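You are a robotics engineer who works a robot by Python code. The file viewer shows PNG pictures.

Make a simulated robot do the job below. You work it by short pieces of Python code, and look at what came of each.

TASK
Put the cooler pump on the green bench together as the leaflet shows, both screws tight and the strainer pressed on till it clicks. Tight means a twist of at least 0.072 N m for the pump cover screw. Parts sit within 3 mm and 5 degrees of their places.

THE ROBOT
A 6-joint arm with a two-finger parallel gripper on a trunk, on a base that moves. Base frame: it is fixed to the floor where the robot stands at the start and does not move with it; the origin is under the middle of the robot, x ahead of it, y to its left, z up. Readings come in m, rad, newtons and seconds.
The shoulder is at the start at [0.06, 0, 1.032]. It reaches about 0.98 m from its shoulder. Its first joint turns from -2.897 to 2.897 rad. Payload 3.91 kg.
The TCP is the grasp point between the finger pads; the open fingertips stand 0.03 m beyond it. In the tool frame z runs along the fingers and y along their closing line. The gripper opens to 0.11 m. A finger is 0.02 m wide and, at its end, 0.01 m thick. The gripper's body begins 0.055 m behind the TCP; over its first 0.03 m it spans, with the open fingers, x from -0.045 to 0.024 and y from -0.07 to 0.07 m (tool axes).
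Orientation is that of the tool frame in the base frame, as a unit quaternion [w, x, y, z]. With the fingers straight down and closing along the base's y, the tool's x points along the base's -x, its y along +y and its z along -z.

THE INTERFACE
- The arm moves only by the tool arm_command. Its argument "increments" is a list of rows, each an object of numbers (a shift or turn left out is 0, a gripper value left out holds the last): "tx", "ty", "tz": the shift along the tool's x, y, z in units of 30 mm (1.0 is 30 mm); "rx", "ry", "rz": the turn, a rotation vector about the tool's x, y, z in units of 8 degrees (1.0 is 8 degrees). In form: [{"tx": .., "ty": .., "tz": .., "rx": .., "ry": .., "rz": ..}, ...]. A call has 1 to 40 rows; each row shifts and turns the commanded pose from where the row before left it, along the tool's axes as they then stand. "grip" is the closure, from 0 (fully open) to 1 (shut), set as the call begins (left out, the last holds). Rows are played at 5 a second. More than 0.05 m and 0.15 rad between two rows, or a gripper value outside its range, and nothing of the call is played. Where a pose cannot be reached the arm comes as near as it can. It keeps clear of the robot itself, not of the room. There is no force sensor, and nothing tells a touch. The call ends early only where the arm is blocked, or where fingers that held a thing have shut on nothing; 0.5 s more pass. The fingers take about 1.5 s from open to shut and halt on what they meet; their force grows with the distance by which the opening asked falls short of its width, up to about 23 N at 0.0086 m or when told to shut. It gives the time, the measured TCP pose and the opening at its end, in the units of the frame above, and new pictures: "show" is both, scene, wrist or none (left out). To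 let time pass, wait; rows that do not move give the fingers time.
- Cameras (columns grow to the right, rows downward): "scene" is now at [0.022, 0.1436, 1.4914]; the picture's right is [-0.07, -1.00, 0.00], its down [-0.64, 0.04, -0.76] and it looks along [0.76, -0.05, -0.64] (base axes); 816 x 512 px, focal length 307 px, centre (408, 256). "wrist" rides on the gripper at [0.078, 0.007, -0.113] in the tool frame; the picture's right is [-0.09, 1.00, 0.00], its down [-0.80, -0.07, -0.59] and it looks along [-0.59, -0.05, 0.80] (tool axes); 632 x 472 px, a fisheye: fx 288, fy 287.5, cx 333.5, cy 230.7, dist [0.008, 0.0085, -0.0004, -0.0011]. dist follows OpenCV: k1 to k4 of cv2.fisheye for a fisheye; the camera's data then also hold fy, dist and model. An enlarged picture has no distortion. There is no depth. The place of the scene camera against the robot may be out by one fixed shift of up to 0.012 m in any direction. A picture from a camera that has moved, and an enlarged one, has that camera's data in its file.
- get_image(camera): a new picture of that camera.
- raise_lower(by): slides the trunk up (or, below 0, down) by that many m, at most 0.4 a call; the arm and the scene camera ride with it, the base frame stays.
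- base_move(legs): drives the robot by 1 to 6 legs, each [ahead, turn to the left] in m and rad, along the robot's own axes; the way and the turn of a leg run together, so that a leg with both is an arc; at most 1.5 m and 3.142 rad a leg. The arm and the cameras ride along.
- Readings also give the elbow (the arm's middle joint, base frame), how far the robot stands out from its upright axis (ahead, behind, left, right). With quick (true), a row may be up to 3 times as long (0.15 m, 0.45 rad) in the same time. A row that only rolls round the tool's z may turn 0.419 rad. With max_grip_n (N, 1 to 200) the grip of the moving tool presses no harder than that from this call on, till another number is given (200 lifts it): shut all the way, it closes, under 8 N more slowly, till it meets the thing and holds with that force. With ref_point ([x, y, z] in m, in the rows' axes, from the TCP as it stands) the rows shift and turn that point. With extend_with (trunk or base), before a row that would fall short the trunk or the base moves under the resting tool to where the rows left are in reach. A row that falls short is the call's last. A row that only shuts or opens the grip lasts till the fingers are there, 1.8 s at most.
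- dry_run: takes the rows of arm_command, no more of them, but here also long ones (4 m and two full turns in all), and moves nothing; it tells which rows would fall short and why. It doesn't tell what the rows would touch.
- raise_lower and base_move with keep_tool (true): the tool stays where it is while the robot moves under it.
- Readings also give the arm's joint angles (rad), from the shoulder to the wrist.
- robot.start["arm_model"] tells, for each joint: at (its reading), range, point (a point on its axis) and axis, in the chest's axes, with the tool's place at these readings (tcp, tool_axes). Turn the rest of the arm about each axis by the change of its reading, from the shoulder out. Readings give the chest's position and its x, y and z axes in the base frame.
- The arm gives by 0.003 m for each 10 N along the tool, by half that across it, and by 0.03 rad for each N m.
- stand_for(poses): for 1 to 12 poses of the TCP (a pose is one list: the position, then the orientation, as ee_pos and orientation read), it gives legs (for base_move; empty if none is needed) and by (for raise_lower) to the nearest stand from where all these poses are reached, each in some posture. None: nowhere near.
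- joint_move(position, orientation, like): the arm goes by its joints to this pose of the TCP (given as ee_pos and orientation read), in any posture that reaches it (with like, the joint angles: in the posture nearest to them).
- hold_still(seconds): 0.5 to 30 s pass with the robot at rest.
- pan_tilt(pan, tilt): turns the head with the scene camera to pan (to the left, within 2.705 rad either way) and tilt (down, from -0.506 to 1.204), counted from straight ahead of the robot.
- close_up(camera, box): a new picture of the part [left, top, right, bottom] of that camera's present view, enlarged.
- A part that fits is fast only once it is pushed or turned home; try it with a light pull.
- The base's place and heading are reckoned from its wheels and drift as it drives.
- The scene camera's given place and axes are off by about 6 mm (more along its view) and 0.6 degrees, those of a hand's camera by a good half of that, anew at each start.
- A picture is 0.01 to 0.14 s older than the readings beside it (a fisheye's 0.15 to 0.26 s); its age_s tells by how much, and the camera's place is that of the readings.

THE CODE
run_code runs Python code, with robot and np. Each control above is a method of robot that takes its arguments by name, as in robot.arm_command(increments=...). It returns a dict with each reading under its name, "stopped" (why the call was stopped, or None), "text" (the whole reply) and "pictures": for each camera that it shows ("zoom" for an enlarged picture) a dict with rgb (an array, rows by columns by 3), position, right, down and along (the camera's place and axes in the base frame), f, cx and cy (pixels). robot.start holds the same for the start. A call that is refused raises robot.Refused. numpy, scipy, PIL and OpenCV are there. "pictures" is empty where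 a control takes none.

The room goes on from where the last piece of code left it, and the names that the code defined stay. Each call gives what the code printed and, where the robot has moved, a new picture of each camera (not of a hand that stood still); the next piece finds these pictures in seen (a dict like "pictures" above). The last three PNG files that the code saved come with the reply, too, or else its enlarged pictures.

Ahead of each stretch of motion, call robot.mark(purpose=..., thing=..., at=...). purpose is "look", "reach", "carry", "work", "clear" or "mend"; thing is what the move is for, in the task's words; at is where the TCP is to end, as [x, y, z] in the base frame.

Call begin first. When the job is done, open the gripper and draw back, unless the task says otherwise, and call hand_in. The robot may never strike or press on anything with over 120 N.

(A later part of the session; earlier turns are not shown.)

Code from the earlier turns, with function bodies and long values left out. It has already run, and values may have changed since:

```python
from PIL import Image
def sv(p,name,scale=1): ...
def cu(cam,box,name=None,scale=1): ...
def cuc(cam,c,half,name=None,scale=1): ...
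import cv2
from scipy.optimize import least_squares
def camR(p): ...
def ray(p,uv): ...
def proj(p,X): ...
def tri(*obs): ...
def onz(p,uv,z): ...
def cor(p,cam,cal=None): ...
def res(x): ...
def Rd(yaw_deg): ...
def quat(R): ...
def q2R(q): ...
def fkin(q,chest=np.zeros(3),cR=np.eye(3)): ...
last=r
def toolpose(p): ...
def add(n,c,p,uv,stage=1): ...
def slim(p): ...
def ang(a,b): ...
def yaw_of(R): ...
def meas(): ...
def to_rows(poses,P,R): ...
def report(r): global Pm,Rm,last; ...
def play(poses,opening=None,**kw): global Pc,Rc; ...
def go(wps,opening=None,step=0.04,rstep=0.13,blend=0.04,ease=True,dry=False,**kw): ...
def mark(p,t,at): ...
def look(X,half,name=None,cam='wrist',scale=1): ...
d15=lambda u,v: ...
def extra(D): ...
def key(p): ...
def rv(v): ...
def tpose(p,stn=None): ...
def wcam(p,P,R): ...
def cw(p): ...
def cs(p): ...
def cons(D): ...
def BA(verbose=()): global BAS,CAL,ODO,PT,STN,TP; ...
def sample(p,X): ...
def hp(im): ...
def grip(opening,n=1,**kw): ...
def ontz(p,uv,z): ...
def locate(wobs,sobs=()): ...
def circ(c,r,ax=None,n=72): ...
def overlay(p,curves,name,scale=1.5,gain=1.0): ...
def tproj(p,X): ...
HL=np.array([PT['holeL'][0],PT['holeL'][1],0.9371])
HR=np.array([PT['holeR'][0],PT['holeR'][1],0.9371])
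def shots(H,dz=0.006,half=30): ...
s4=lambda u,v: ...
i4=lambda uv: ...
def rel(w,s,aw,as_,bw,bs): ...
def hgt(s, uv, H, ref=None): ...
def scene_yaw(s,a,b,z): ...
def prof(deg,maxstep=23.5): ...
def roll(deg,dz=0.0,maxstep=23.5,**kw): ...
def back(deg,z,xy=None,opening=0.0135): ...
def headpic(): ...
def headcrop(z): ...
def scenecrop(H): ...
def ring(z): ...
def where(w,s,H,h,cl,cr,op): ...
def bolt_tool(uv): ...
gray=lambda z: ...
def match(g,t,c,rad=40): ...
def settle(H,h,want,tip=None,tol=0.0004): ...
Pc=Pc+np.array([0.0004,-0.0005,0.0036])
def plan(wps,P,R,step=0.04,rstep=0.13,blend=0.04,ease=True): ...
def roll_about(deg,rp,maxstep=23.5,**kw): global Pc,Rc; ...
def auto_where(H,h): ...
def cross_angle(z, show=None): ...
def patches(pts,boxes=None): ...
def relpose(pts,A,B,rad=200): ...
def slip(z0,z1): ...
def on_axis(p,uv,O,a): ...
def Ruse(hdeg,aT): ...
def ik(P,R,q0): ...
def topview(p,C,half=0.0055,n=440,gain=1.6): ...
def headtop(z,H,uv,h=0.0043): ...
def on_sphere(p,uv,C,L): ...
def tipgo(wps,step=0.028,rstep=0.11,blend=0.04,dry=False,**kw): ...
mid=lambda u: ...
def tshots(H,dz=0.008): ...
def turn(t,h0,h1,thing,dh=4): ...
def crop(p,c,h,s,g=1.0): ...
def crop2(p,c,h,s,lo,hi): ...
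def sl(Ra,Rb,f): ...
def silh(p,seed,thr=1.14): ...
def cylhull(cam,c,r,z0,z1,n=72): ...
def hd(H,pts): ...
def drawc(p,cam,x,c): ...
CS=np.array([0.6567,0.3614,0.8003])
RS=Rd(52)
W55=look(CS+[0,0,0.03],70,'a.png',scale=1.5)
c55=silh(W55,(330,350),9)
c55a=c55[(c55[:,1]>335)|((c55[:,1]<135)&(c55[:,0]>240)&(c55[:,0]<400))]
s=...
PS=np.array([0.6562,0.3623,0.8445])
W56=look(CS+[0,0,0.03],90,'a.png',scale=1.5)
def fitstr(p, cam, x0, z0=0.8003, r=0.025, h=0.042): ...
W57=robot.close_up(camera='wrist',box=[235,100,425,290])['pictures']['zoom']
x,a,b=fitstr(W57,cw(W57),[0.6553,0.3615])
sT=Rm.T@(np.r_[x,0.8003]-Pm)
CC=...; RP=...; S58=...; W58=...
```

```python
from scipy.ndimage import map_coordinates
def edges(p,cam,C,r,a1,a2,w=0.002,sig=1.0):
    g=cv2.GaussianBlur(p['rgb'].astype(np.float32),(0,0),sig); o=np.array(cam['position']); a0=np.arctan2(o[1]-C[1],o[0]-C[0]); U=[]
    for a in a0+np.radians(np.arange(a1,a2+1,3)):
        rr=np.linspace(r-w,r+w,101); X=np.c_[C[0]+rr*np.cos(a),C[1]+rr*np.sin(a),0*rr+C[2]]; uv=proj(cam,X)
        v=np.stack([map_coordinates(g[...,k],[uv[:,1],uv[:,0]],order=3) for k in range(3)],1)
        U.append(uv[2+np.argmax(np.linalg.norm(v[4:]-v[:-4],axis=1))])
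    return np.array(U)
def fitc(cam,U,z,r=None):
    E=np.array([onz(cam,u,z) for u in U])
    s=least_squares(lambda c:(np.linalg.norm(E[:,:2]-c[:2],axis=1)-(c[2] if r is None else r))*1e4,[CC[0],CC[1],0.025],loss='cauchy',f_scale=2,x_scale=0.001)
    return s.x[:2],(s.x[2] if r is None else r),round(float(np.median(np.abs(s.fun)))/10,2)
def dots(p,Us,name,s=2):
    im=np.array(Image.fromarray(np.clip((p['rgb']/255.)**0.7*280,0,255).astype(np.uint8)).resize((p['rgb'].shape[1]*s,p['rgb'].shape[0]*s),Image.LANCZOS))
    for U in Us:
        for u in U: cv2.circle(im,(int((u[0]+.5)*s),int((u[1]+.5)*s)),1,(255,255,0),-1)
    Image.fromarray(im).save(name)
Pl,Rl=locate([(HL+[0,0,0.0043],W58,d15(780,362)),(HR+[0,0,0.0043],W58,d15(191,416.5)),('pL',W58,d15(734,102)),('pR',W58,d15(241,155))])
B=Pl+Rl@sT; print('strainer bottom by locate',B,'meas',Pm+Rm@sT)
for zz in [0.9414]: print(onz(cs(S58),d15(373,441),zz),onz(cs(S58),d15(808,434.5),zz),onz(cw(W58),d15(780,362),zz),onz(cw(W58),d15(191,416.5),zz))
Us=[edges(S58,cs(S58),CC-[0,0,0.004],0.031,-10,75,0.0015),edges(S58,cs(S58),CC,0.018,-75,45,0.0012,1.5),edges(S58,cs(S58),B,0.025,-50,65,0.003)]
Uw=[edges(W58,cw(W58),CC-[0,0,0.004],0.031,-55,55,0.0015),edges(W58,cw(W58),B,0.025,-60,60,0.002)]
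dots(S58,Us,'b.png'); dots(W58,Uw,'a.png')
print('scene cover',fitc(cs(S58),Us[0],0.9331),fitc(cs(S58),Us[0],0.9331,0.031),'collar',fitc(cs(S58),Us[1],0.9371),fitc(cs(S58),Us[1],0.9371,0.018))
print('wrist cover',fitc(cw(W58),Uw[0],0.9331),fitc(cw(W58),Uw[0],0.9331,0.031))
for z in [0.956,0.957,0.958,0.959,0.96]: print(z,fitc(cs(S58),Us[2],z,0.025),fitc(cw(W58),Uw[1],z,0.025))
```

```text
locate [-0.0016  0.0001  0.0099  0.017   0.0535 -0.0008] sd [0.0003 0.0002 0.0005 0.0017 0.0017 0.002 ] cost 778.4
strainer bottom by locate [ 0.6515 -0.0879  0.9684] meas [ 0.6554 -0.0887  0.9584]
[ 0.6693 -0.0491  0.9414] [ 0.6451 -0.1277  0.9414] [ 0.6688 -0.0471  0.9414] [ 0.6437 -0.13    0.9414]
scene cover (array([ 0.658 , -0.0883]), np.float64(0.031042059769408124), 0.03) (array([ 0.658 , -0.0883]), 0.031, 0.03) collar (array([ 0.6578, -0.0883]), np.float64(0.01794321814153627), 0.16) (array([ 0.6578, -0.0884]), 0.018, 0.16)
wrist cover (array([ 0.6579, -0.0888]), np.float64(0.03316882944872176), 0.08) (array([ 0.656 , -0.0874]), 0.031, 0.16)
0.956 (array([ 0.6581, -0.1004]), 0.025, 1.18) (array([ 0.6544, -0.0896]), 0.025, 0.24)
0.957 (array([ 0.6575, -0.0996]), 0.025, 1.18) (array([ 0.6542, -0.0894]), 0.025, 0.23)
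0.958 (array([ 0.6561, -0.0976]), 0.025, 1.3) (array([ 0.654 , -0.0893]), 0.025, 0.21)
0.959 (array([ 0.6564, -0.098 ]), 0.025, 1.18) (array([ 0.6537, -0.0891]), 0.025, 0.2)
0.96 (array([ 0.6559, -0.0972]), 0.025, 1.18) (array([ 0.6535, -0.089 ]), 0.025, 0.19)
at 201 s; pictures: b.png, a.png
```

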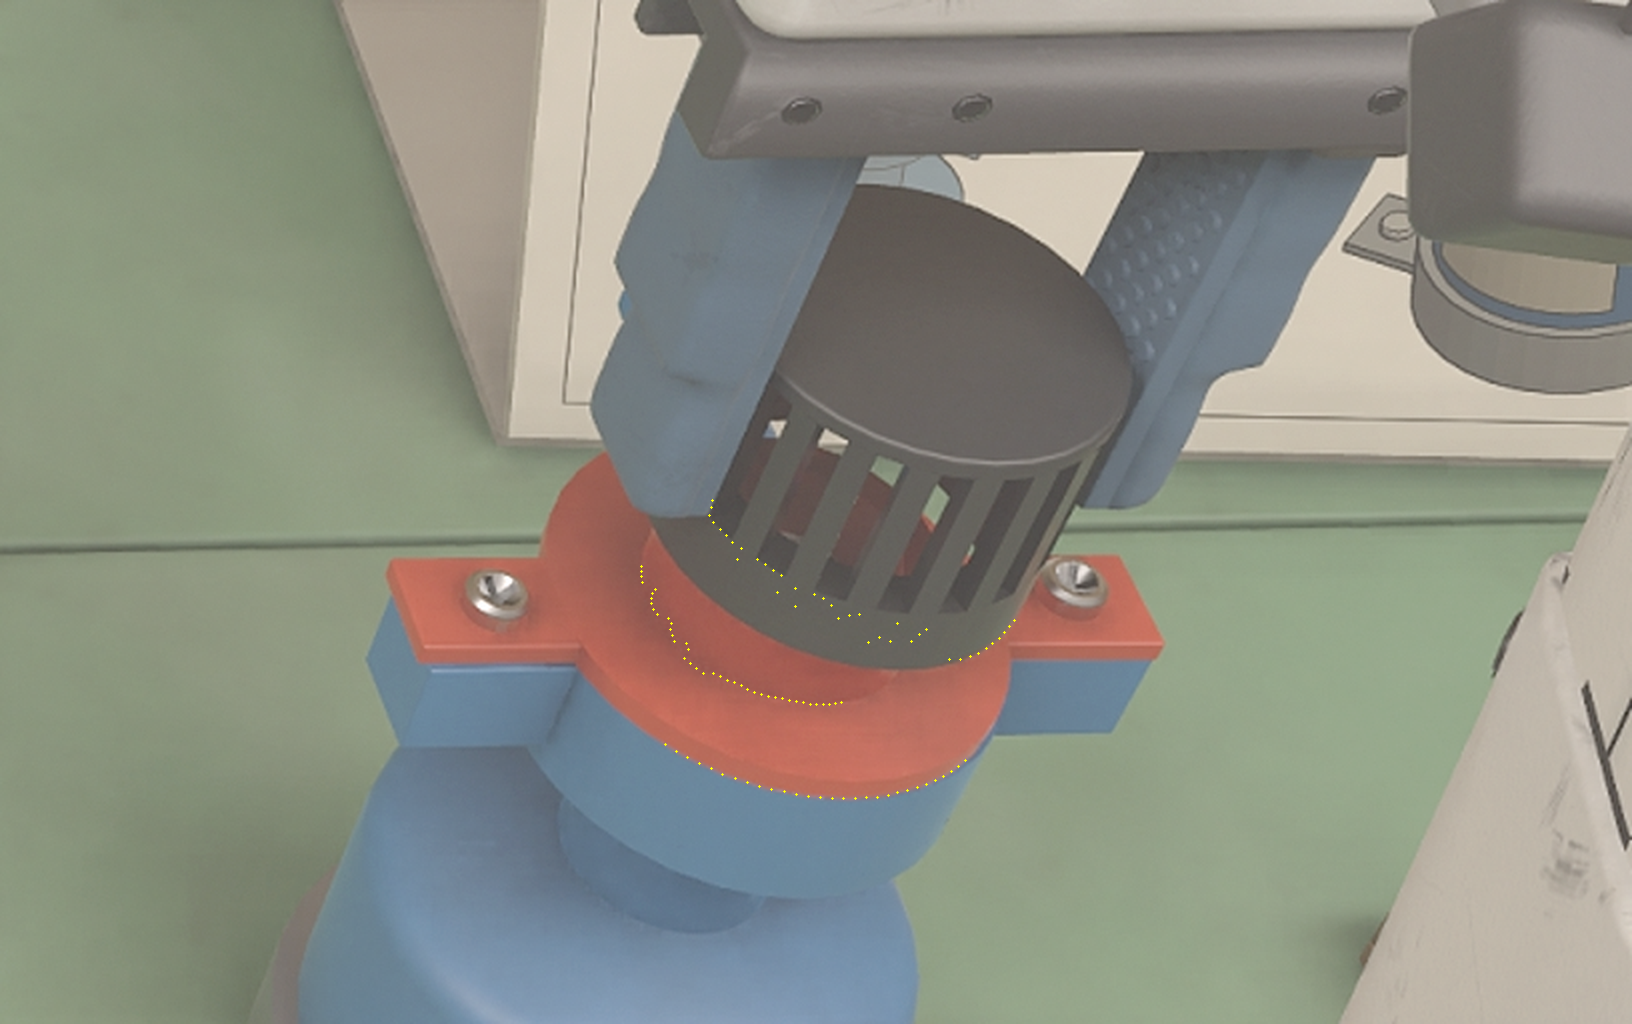

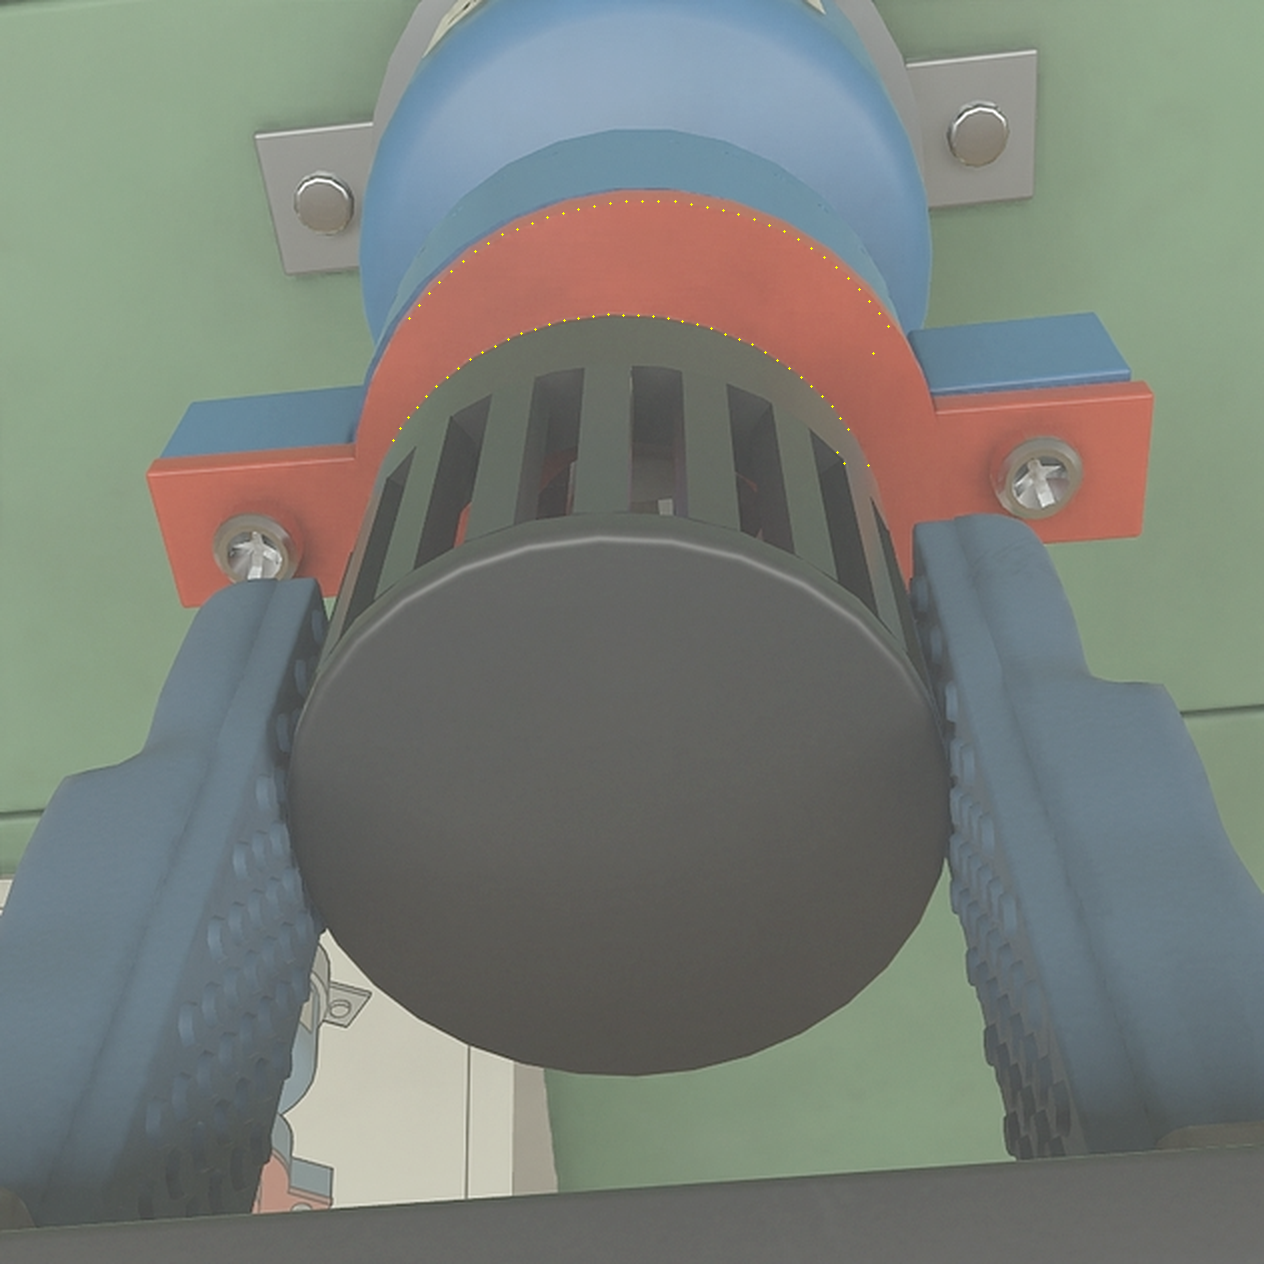

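```python
Pl,Rl=locate([(HL+[0,0,0.0043],W58,d15(780,362)),(HR+[0,0,0.0043],W58,d15(191,416.5)),('pL',W58,d15(778,37.5)),('pR',W58,d15(191.5,99))])
B=Pl+Rl@sT; print('strainer bottom by locate',B,'meas',Pm+Rm@sT, 'axis',Rl[:,2])
for zz in [0.9414]: print(onz(cs(S58),d15(373,441),zz),onz(cs(S58),d15(808,434.5),zz),onz(cw(W58),d15(780,362),zz),onz(cw(W58),d15(191,416.5),zz))
Us=[edges(S58,cs(S58),CC-[0,0,0.004],0.031,-10,75,0.0015),edges(S58,cs(S58),CC,0.018,-75,45,0.0012,1.5),edges(S58,cs(S58),B,0.025,-50,65,0.003)]
Uw=[edges(W58,cw(W58),CC-[0,0,0.004],0.031,-55,55,0.0015),edges(W58,cw(W58),B,0.025,-60,60,0.002)]
dots(S58,Us,'b.png'); dots(W58,Uw,'a.png')
print('scene cover',fitc(cs(S58),Us[0],0.9331),fitc(cs(S58),Us[0],0.9331,0.031),'collar',fitc(cs(S58),Us[1],0.9371),fitc(cs(S58),Us[1],0.9371,0.018))
print('wrist cover',fitc(cw(W58),Uw[0],0.9331),fitc(cw(W58),Uw[0],0.9331,0.031))
for z in [0.956,0.957,0.958,0.959,0.96]: print(z,fitc(cs(S58),Us[2],z,0.025),fitc(cw(W58),Uw[1],z,0.025))
print('top',fitc(cw(W58),edges(W58,cw(W58),B+[0,0,0.0415],0.025,130,230),B[2]+0.0415,0.025))
Image.fromarray(np.clip(np.hstack([W57['rgb'],W58['rgb']])*2.0,0,255).astype(np.uint8)).save('c.png')
```

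```text
locate [-0.0005 -0.0005  0.0001 -0.0028 -0.0014 -0.0004] sd [0.0003 0.0002 0.0004 0.0016 0.0017 0.002 ] cost 1.4
strainer bottom by locate [ 0.655  -0.0893  0.9585] meas [ 0.6554 -0.0887  0.9584] axis [ 0.0001 -0.0027 -1.    ]
[ 0.6693 -0.0491  0.9414] [ 0.6451 -0.1277  0.9414] [ 0.669  -0.0495  0.9414] [ 0.6453 -0.1279  0.9414]
scene cover (array([ 0.658 , -0.0883]), np.float64(0.031042059769408124), 0.03) (array([ 0.658 , -0.0883]), 0.031, 0.03) collar (array([ 0.6578, -0.0883]), np.float64(0.01794321814153627), 0.16) (array([ 0.6578, -0.0884]), 0.018, 0.16)
wrist cover (array([ 0.6577, -0.0883]), np.float64(0.030995172081806747), 0.03) (array([ 0.6577, -0.0883]), 0.031, 0.03)
0.956 (array([ 0.6559, -0.0895]), 0.025, 0.02) (array([ 0.6554, -0.0896]), 0.025, 0.04)
0.957 (array([ 0.6553, -0.0887]), 0.025, 0.02) (array([ 0.6551, -0.0894]), 0.025, 0.03)
0.958 (array([ 0.6548, -0.088 ]), 0.025, 0.02) (array([ 0.6549, -0.0893]), 0.025, 0.02)
0.959 (array([ 0.6543, -0.0872]), 0.025, 0.02) (array([ 0.6546, -0.0891]), 0.025, 0.04)
0.96 (array([ 0.6537, -0.0864]), 0.025, 0.03) (array([ 0.6543, -0.089 ]), 0.025, 0.06)
top (array([ 0.6552, -0.0894]), 0.025, 0.03)
at 201 s; pictures: b.png, a.png, c.png
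```

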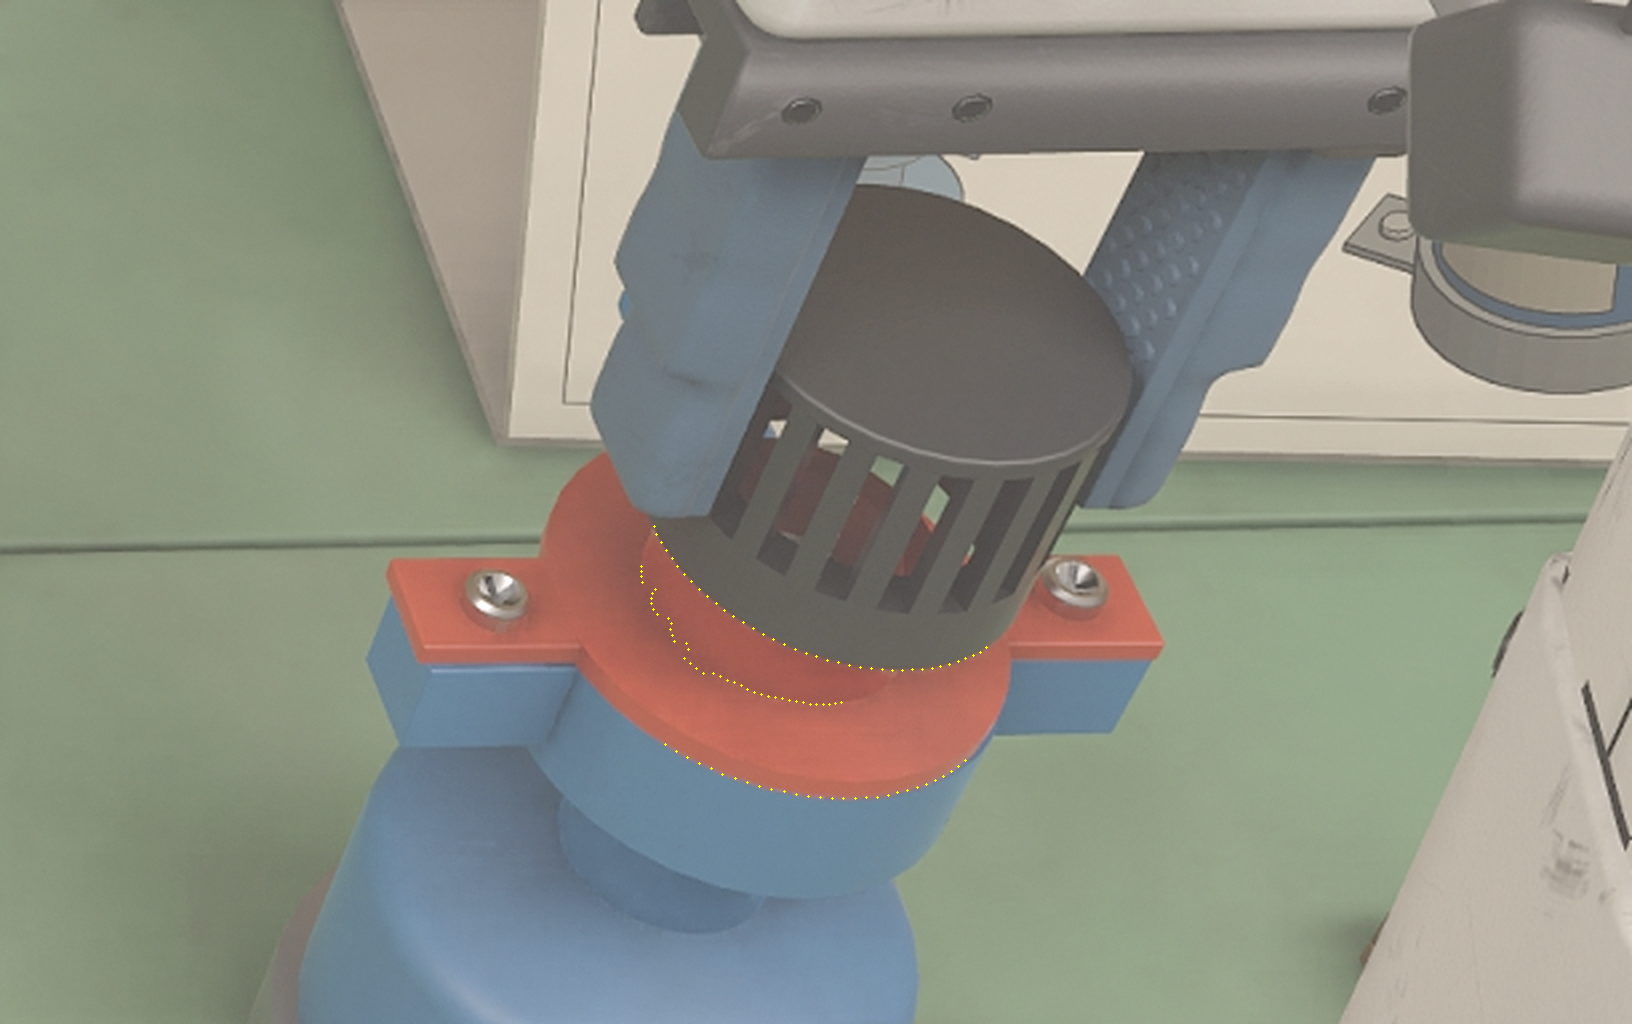

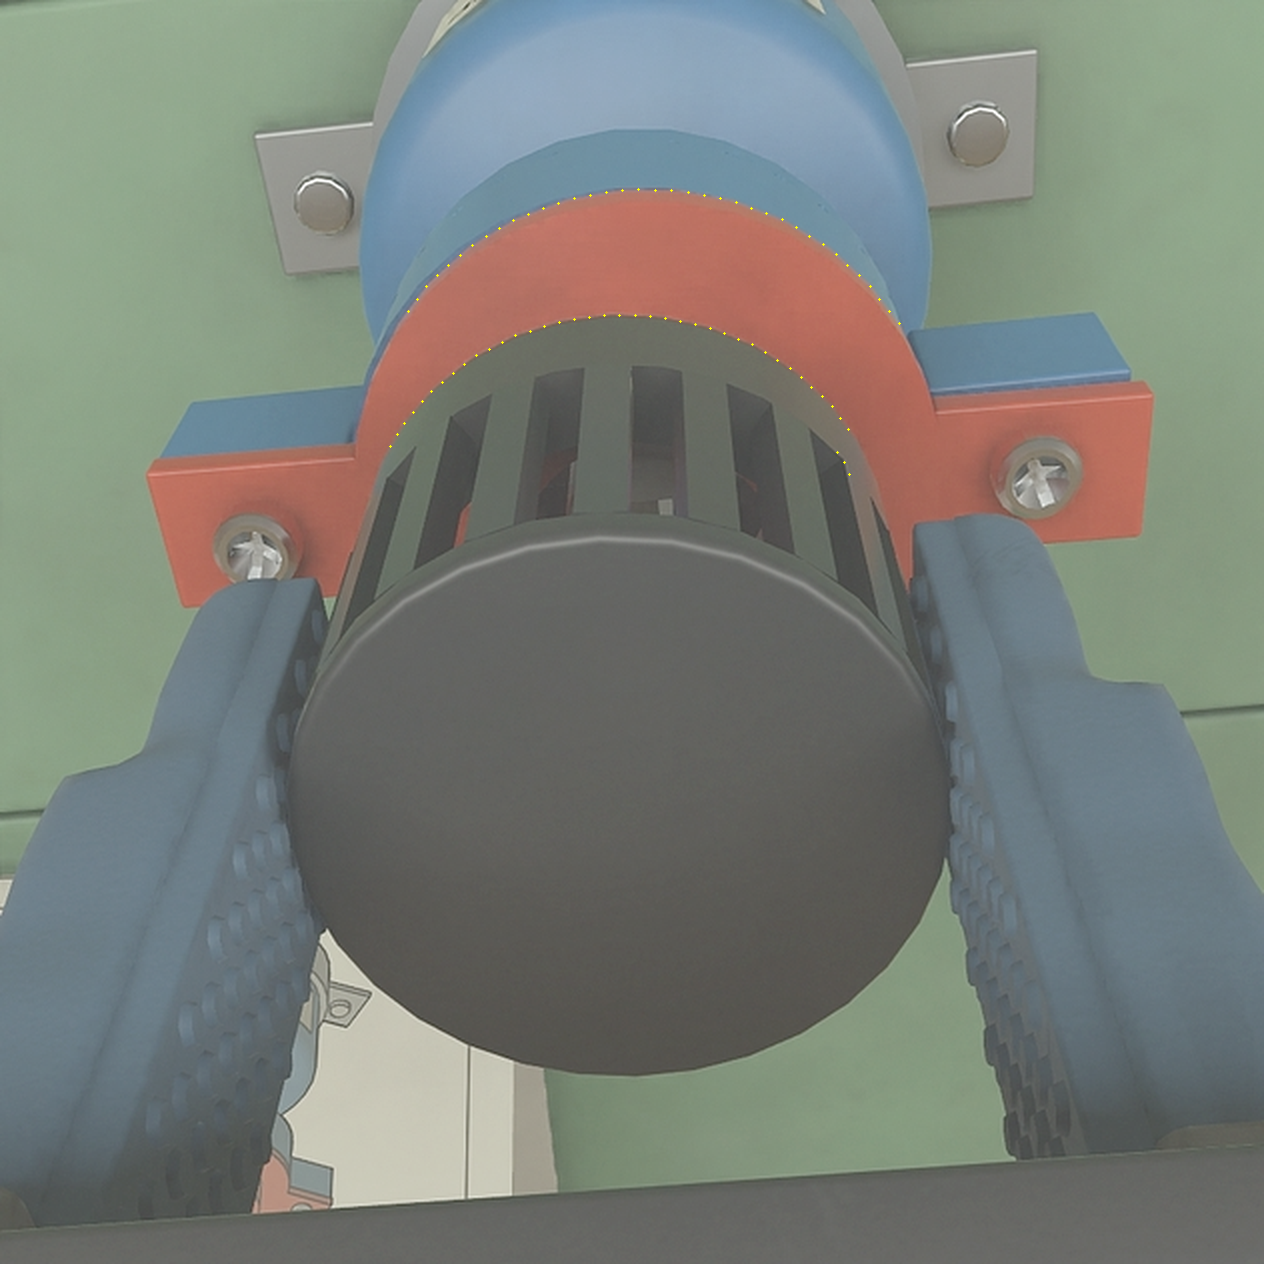

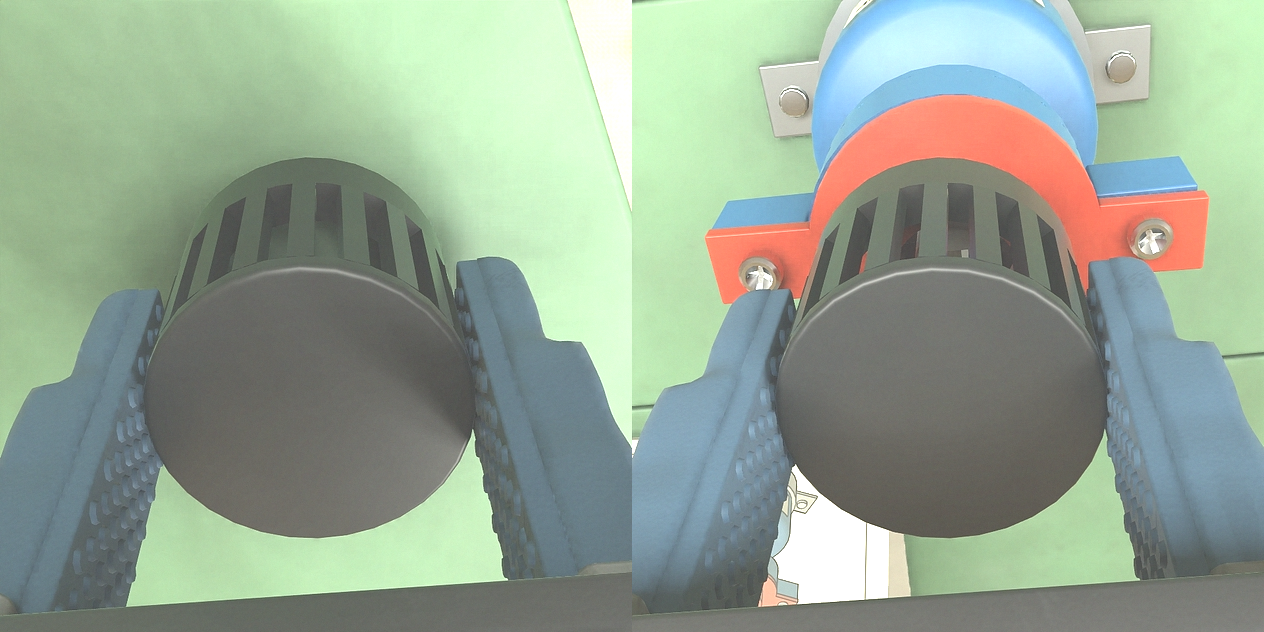

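```python
def sshots(zs):
    w=robot.close_up(camera='wrist',box=[235,100,425,290])['pictures']['zoom']; s=robot.close_up(camera='scene',box=SBOX)['pictures']['zoom']
    cv=np.array([0.6578,-0.0883,0.9331]); B=Pm+Rm@sT; Bs=np.array([cv[0],cv[1],zs])
    Us=[edges(s,cs(s),cv,0.031,-10,75,0.0015),edges(s,cs(s),Bs,0.025,-45,65,0.003)]
    Uw=[edges(w,cw(w),cv,0.031,-55,55,0.0025),edges(w,cw(w),B,0.025,-50,50,0.002)]
    a=fitc(cs(s),Us[0],0.9331,0.031)[0]; b=fitc(cw(w),Uw[0],0.9331,0.031)[0]
    out=[]
    for z in zs+np.arange(-0.005,0.0051,0.00025):
        out.append((z,fitc(cs(s),Us[1],z,0.025)[0]-a,fitc(cw(w),Uw[1],z,0.025)[0]-b))
    o=min(out,key=lambda o:np.linalg.norm(o[1]-o[2])); print('gap to cover mm',round((o[0]-0.9371)*1000,2),'offset scene/wrist mm',o[1]*1000,o[2]*1000)
    dots(s,Us,'b.png'); dots(w,Uw,'a.png',1); return w,s
p=robot.get_image(camera='scene')['pictures']['scene']; c=proj(cs(p),CC+[0,0,0.012])[0]; SBOX=[int(c[0]-26),int(c[1]-26),int(c[0]+26),int(c[1]+26)]
P2=Pc+[0.0022,0.0009,-0.004]
mark('carry','strainer',P2)
P0_=Pc.copy(); play([(P0_+(P2-P0_)*k,RP) for k in [0.5,0.95,1]])
W59,S59=sshots(0.953)
```

```text
t 202.2 stopped None open 0.0496 q [0.511, 0.201, 0.0, 2.084, -0.003, 0.859, -0.457] trunk [-0.457, 0.153]
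 cmd [ 0.6582 -0.0872  0.9973] -16.8 meas [ 0.6556 -0.0874  0.9992] -17.03 err mm [-2.6  -0.17  1.95] rot err [-0.0007  0.0026 -0.004 ] ee [0.6585, -0.0879, 0.998]
gap to cover mm 16.15 offset scene/wrist mm [0.4043 0.1188] [-0.4206 -0.2912]
at 202 s; pictures: scene, wrist, b.png, a.png
```

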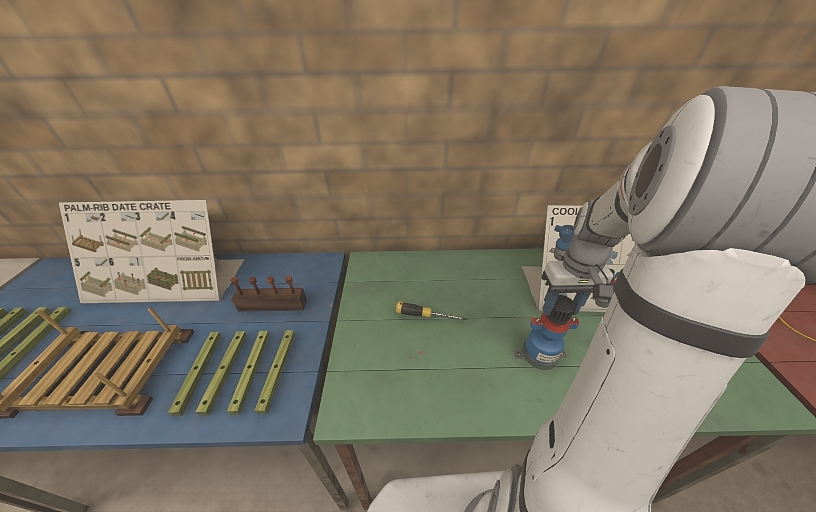

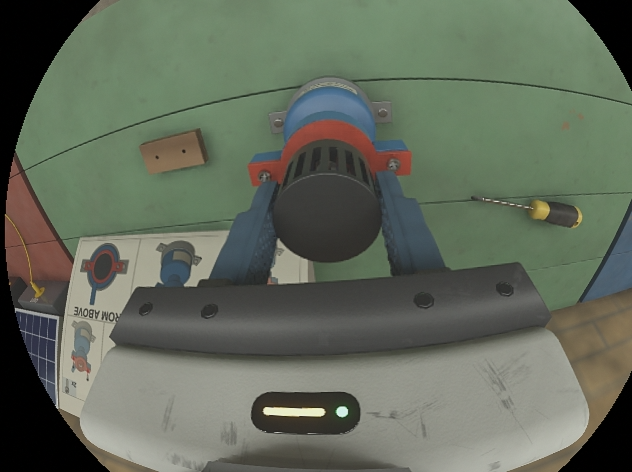

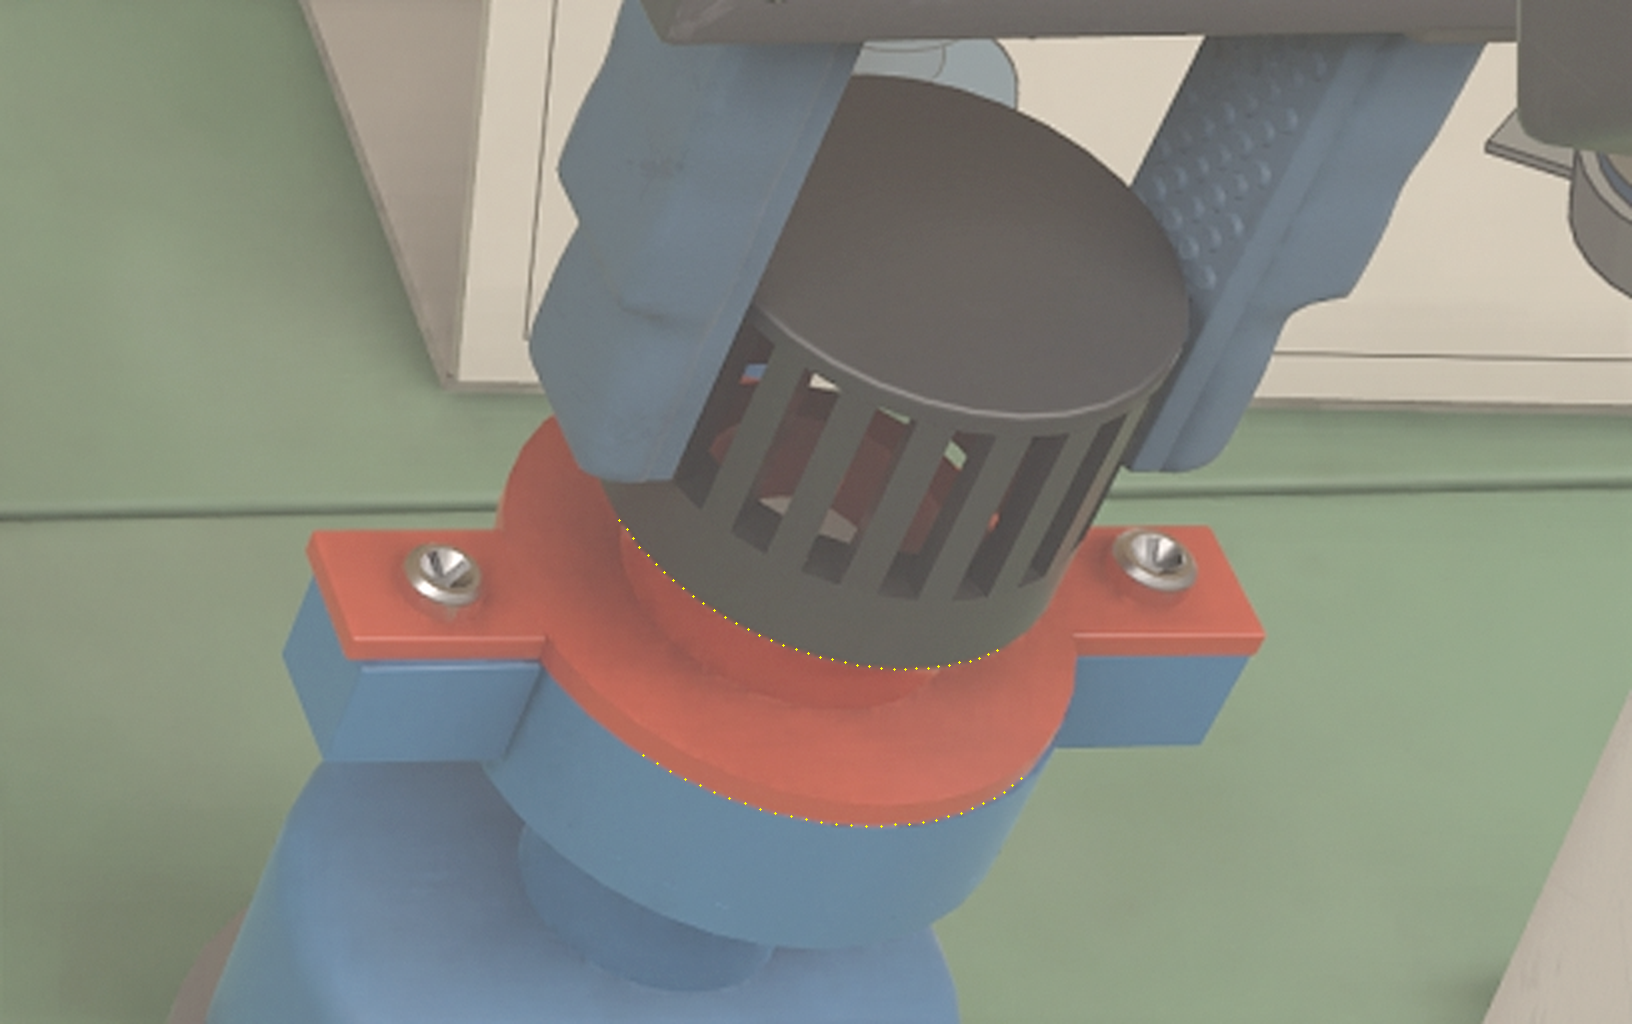

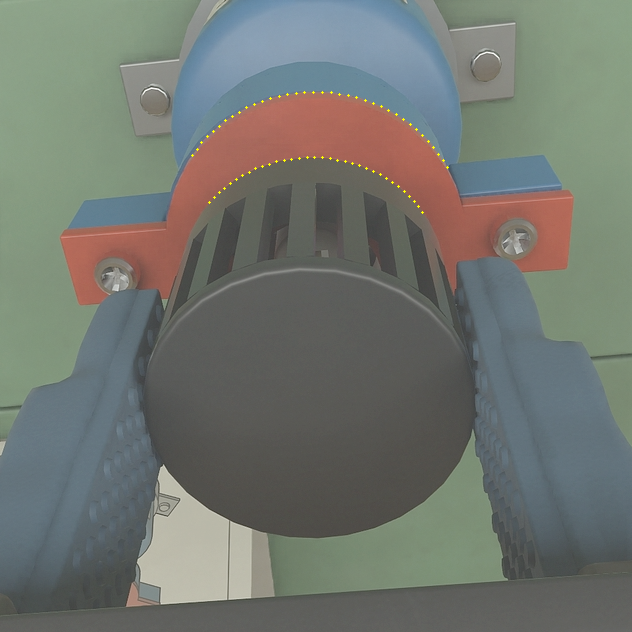

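```python
P3=P2+[0,0,-0.008]
mark('carry','strainer',P3)
play([(P2+(P3-P2)*k,RP) for k in [0.25,0.5,0.75,0.97,1]])
W60,S60=sshots(0.947)
```

```text
t 203.5 stopped None open 0.0496 q [0.511, 0.211, 0.0, 2.094, -0.003, 0.836, -0.456] trunk [-0.457, 0.153]
 cmd [ 0.6582 -0.0872  0.9893] -16.8 meas [ 0.6568 -0.0864  0.9905] -17.09 err mm [-1.41  0.81  1.24] rot err [-0.0011  0.0015 -0.0051] ee [0.6564, -0.0862, 0.99]
gap to cover mm 8.4 offset scene/wrist mm [-0.1692  0.8229] [-0.1313  0.9156]
at 204 s; pictures: scene, wrist, b.png, a.png
```

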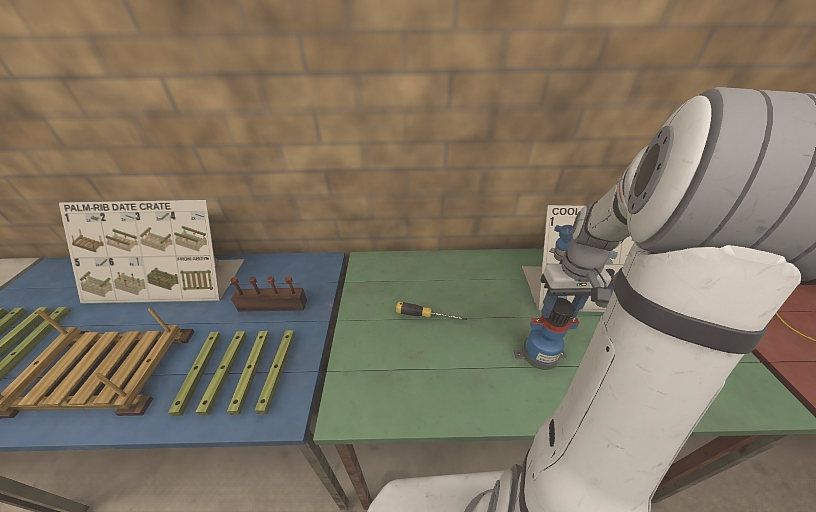

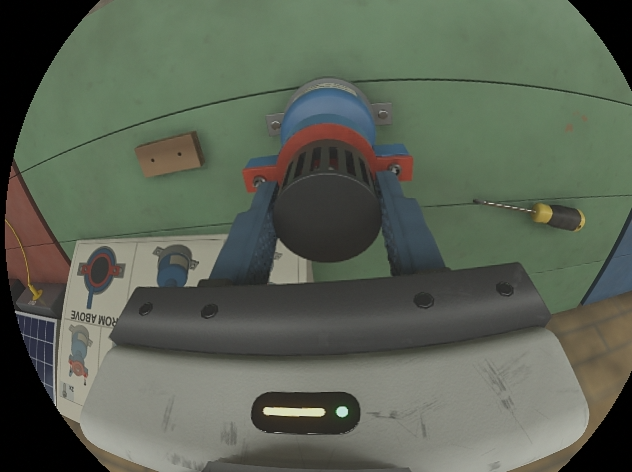

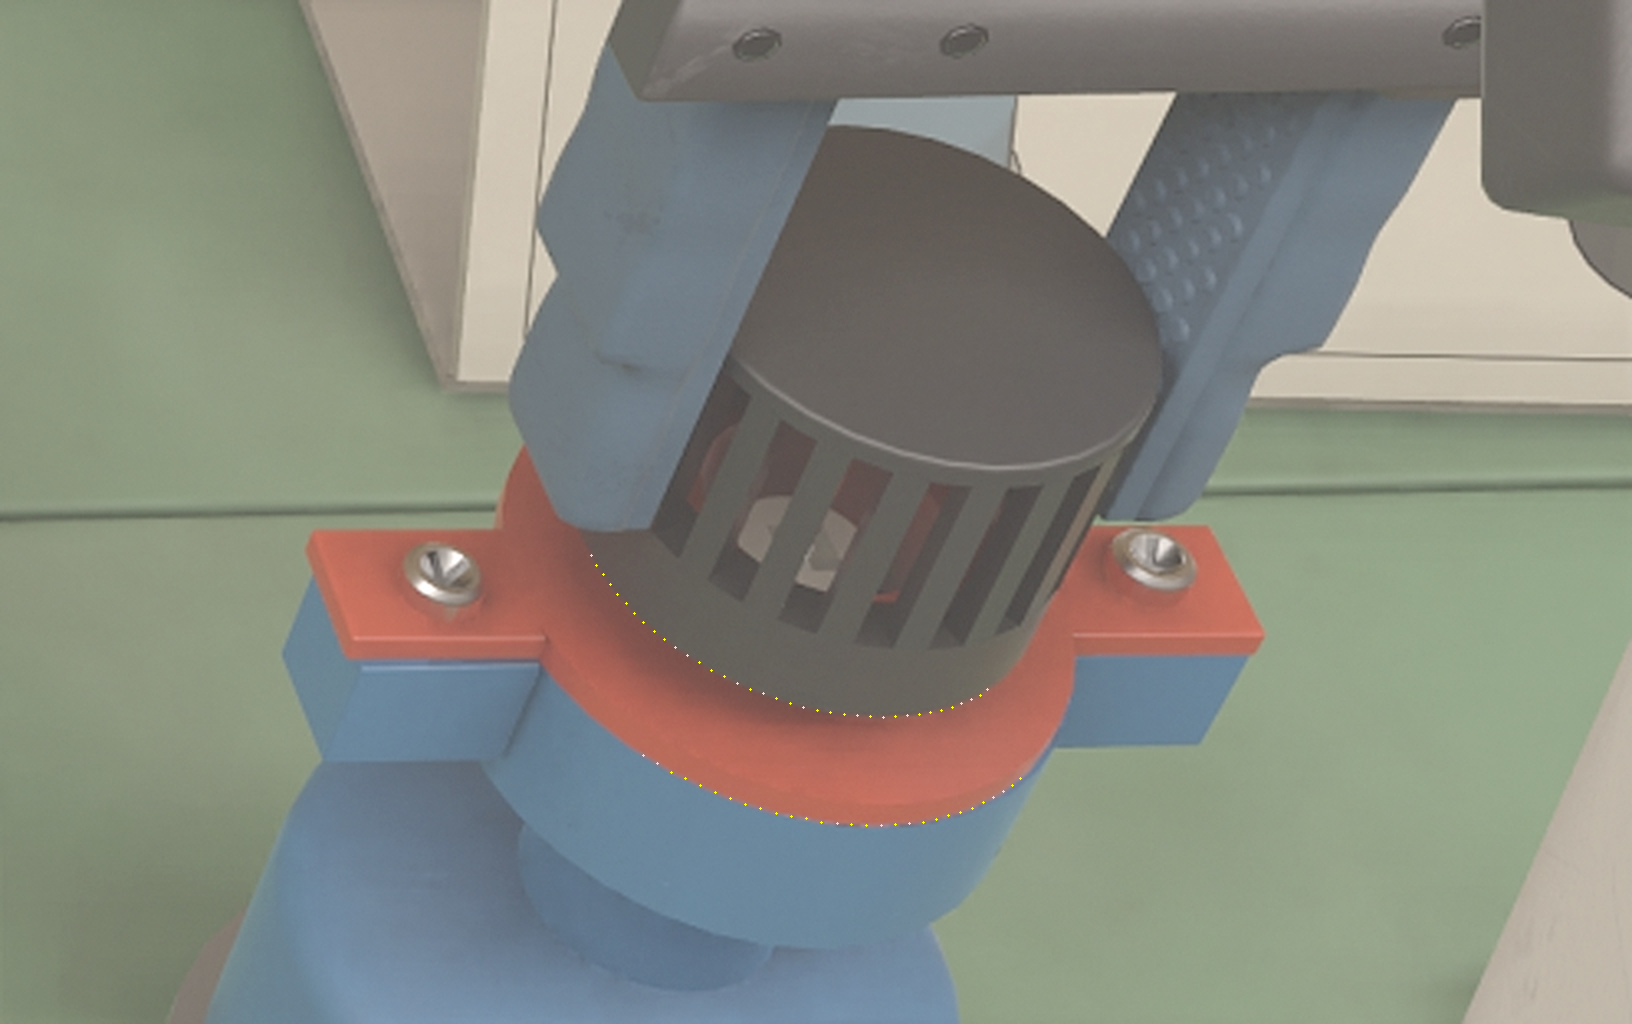

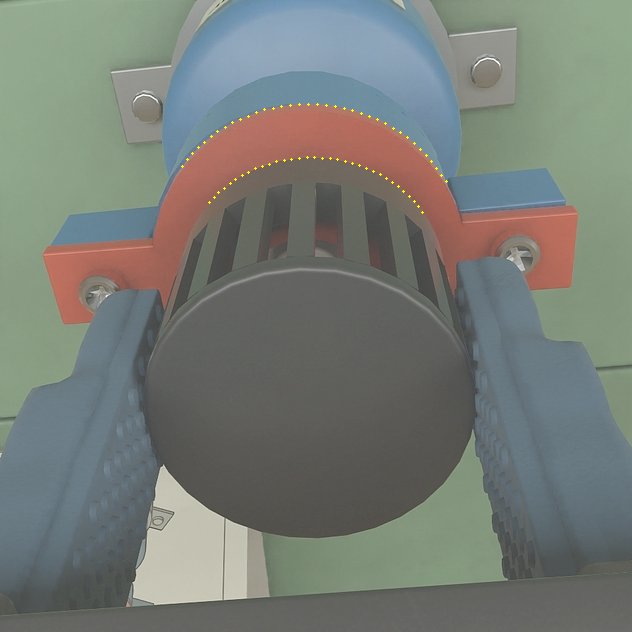

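```python
P4=P3+[0,-0.0008,-0.016]
mark('work','strainer (press on till it clicks)',P4)
play([(P3+[0,-0.0008*min(1,k*4),-0.016*k],RP) for k in [0.15,0.3,0.45,0.58,0.7,0.81,0.91,0.98,1]])
W61,S61=sshots(0.9385)
```

```text
t 205.4 stopped None open 0.0496 q [0.513, 0.229, 0.0, 2.1, -0.002, 0.812, -0.457] trunk [-0.457, 0.153]
 cmd [ 0.6582 -0.088   0.9733] -16.8 meas [ 0.6557 -0.0884  0.9821] -17.01 err mm [-2.52 -0.43  8.79] rot err [-0.0006  0.002  -0.0037] ee [0.6564, -0.0871, 0.9811]
gap to cover mm -0.1 offset scene/wrist mm [ 0.0346 -0.1203] [ 0.0736 -0.0473]
at 205 s; pictures: scene, wrist, b.png, a.png
```

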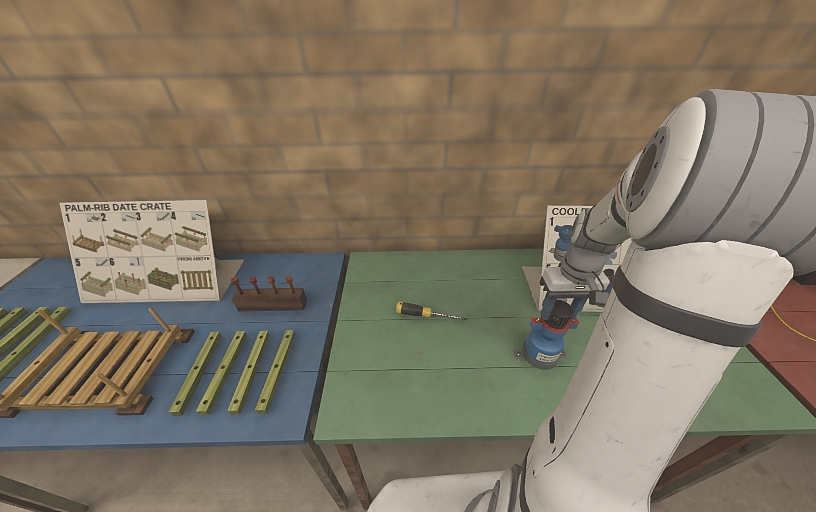

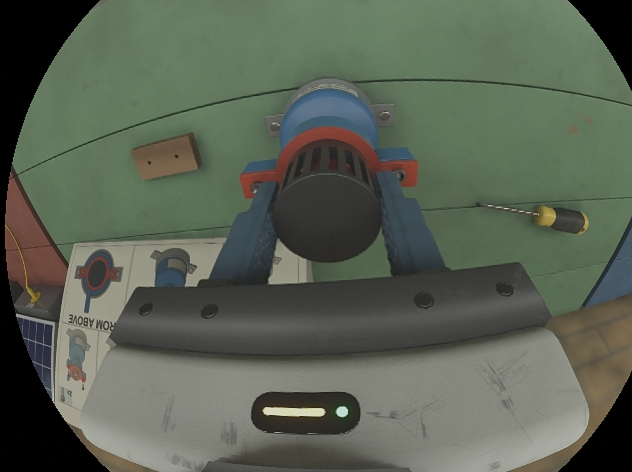

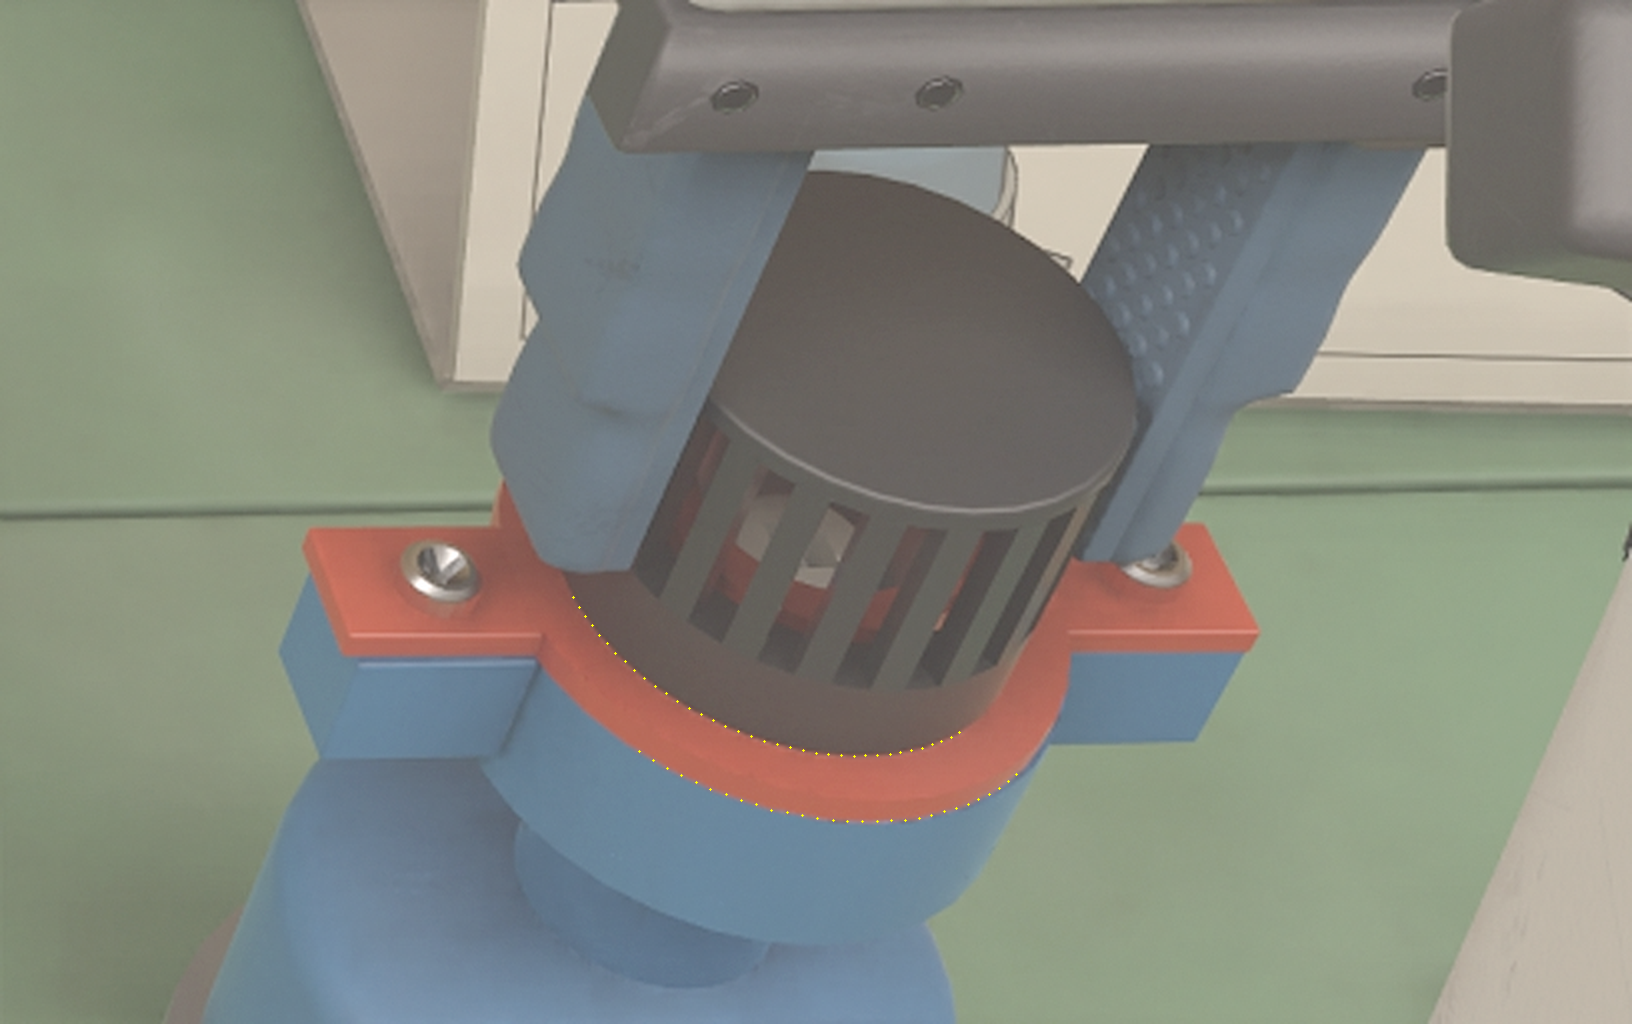

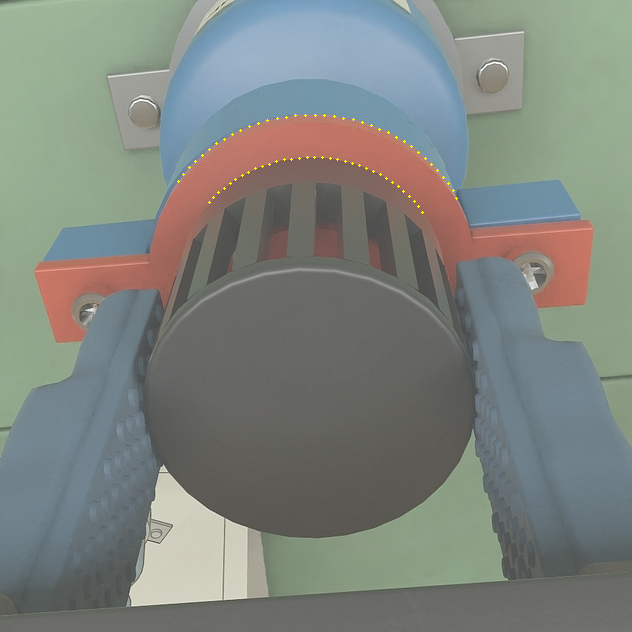

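```python
P5=np.array([P4[0],P4[1],0.9837])
mark('work','strainer (check with a light pull)',P5)
play([(P4+(P5-P4)*k,RP) for k in [0.35,0.68,0.88,0.98,1]])
W62,S62=sshots(0.9385)
```

```text
t 206.5 stopped None open 0.0496 q [0.513, 0.225, 0.0, 2.103, -0.002, 0.815, -0.459] trunk [-0.457, 0.153]
 cmd [ 0.6582 -0.088   0.9837] -16.8 meas [ 0.6558 -0.0885  0.9821] -17.01 err mm [-2.46 -0.49 -1.56] rot err [ 0.0006  0.0032 -0.0037] ee [0.6564, -0.0872, 0.9811]
gap to cover mm 0.15 offset scene/wrist mm [-0.0663 -0.0072] [ 0.011  -0.0325]
at 207 s; pictures: scene, wrist, b.png, a.png
```

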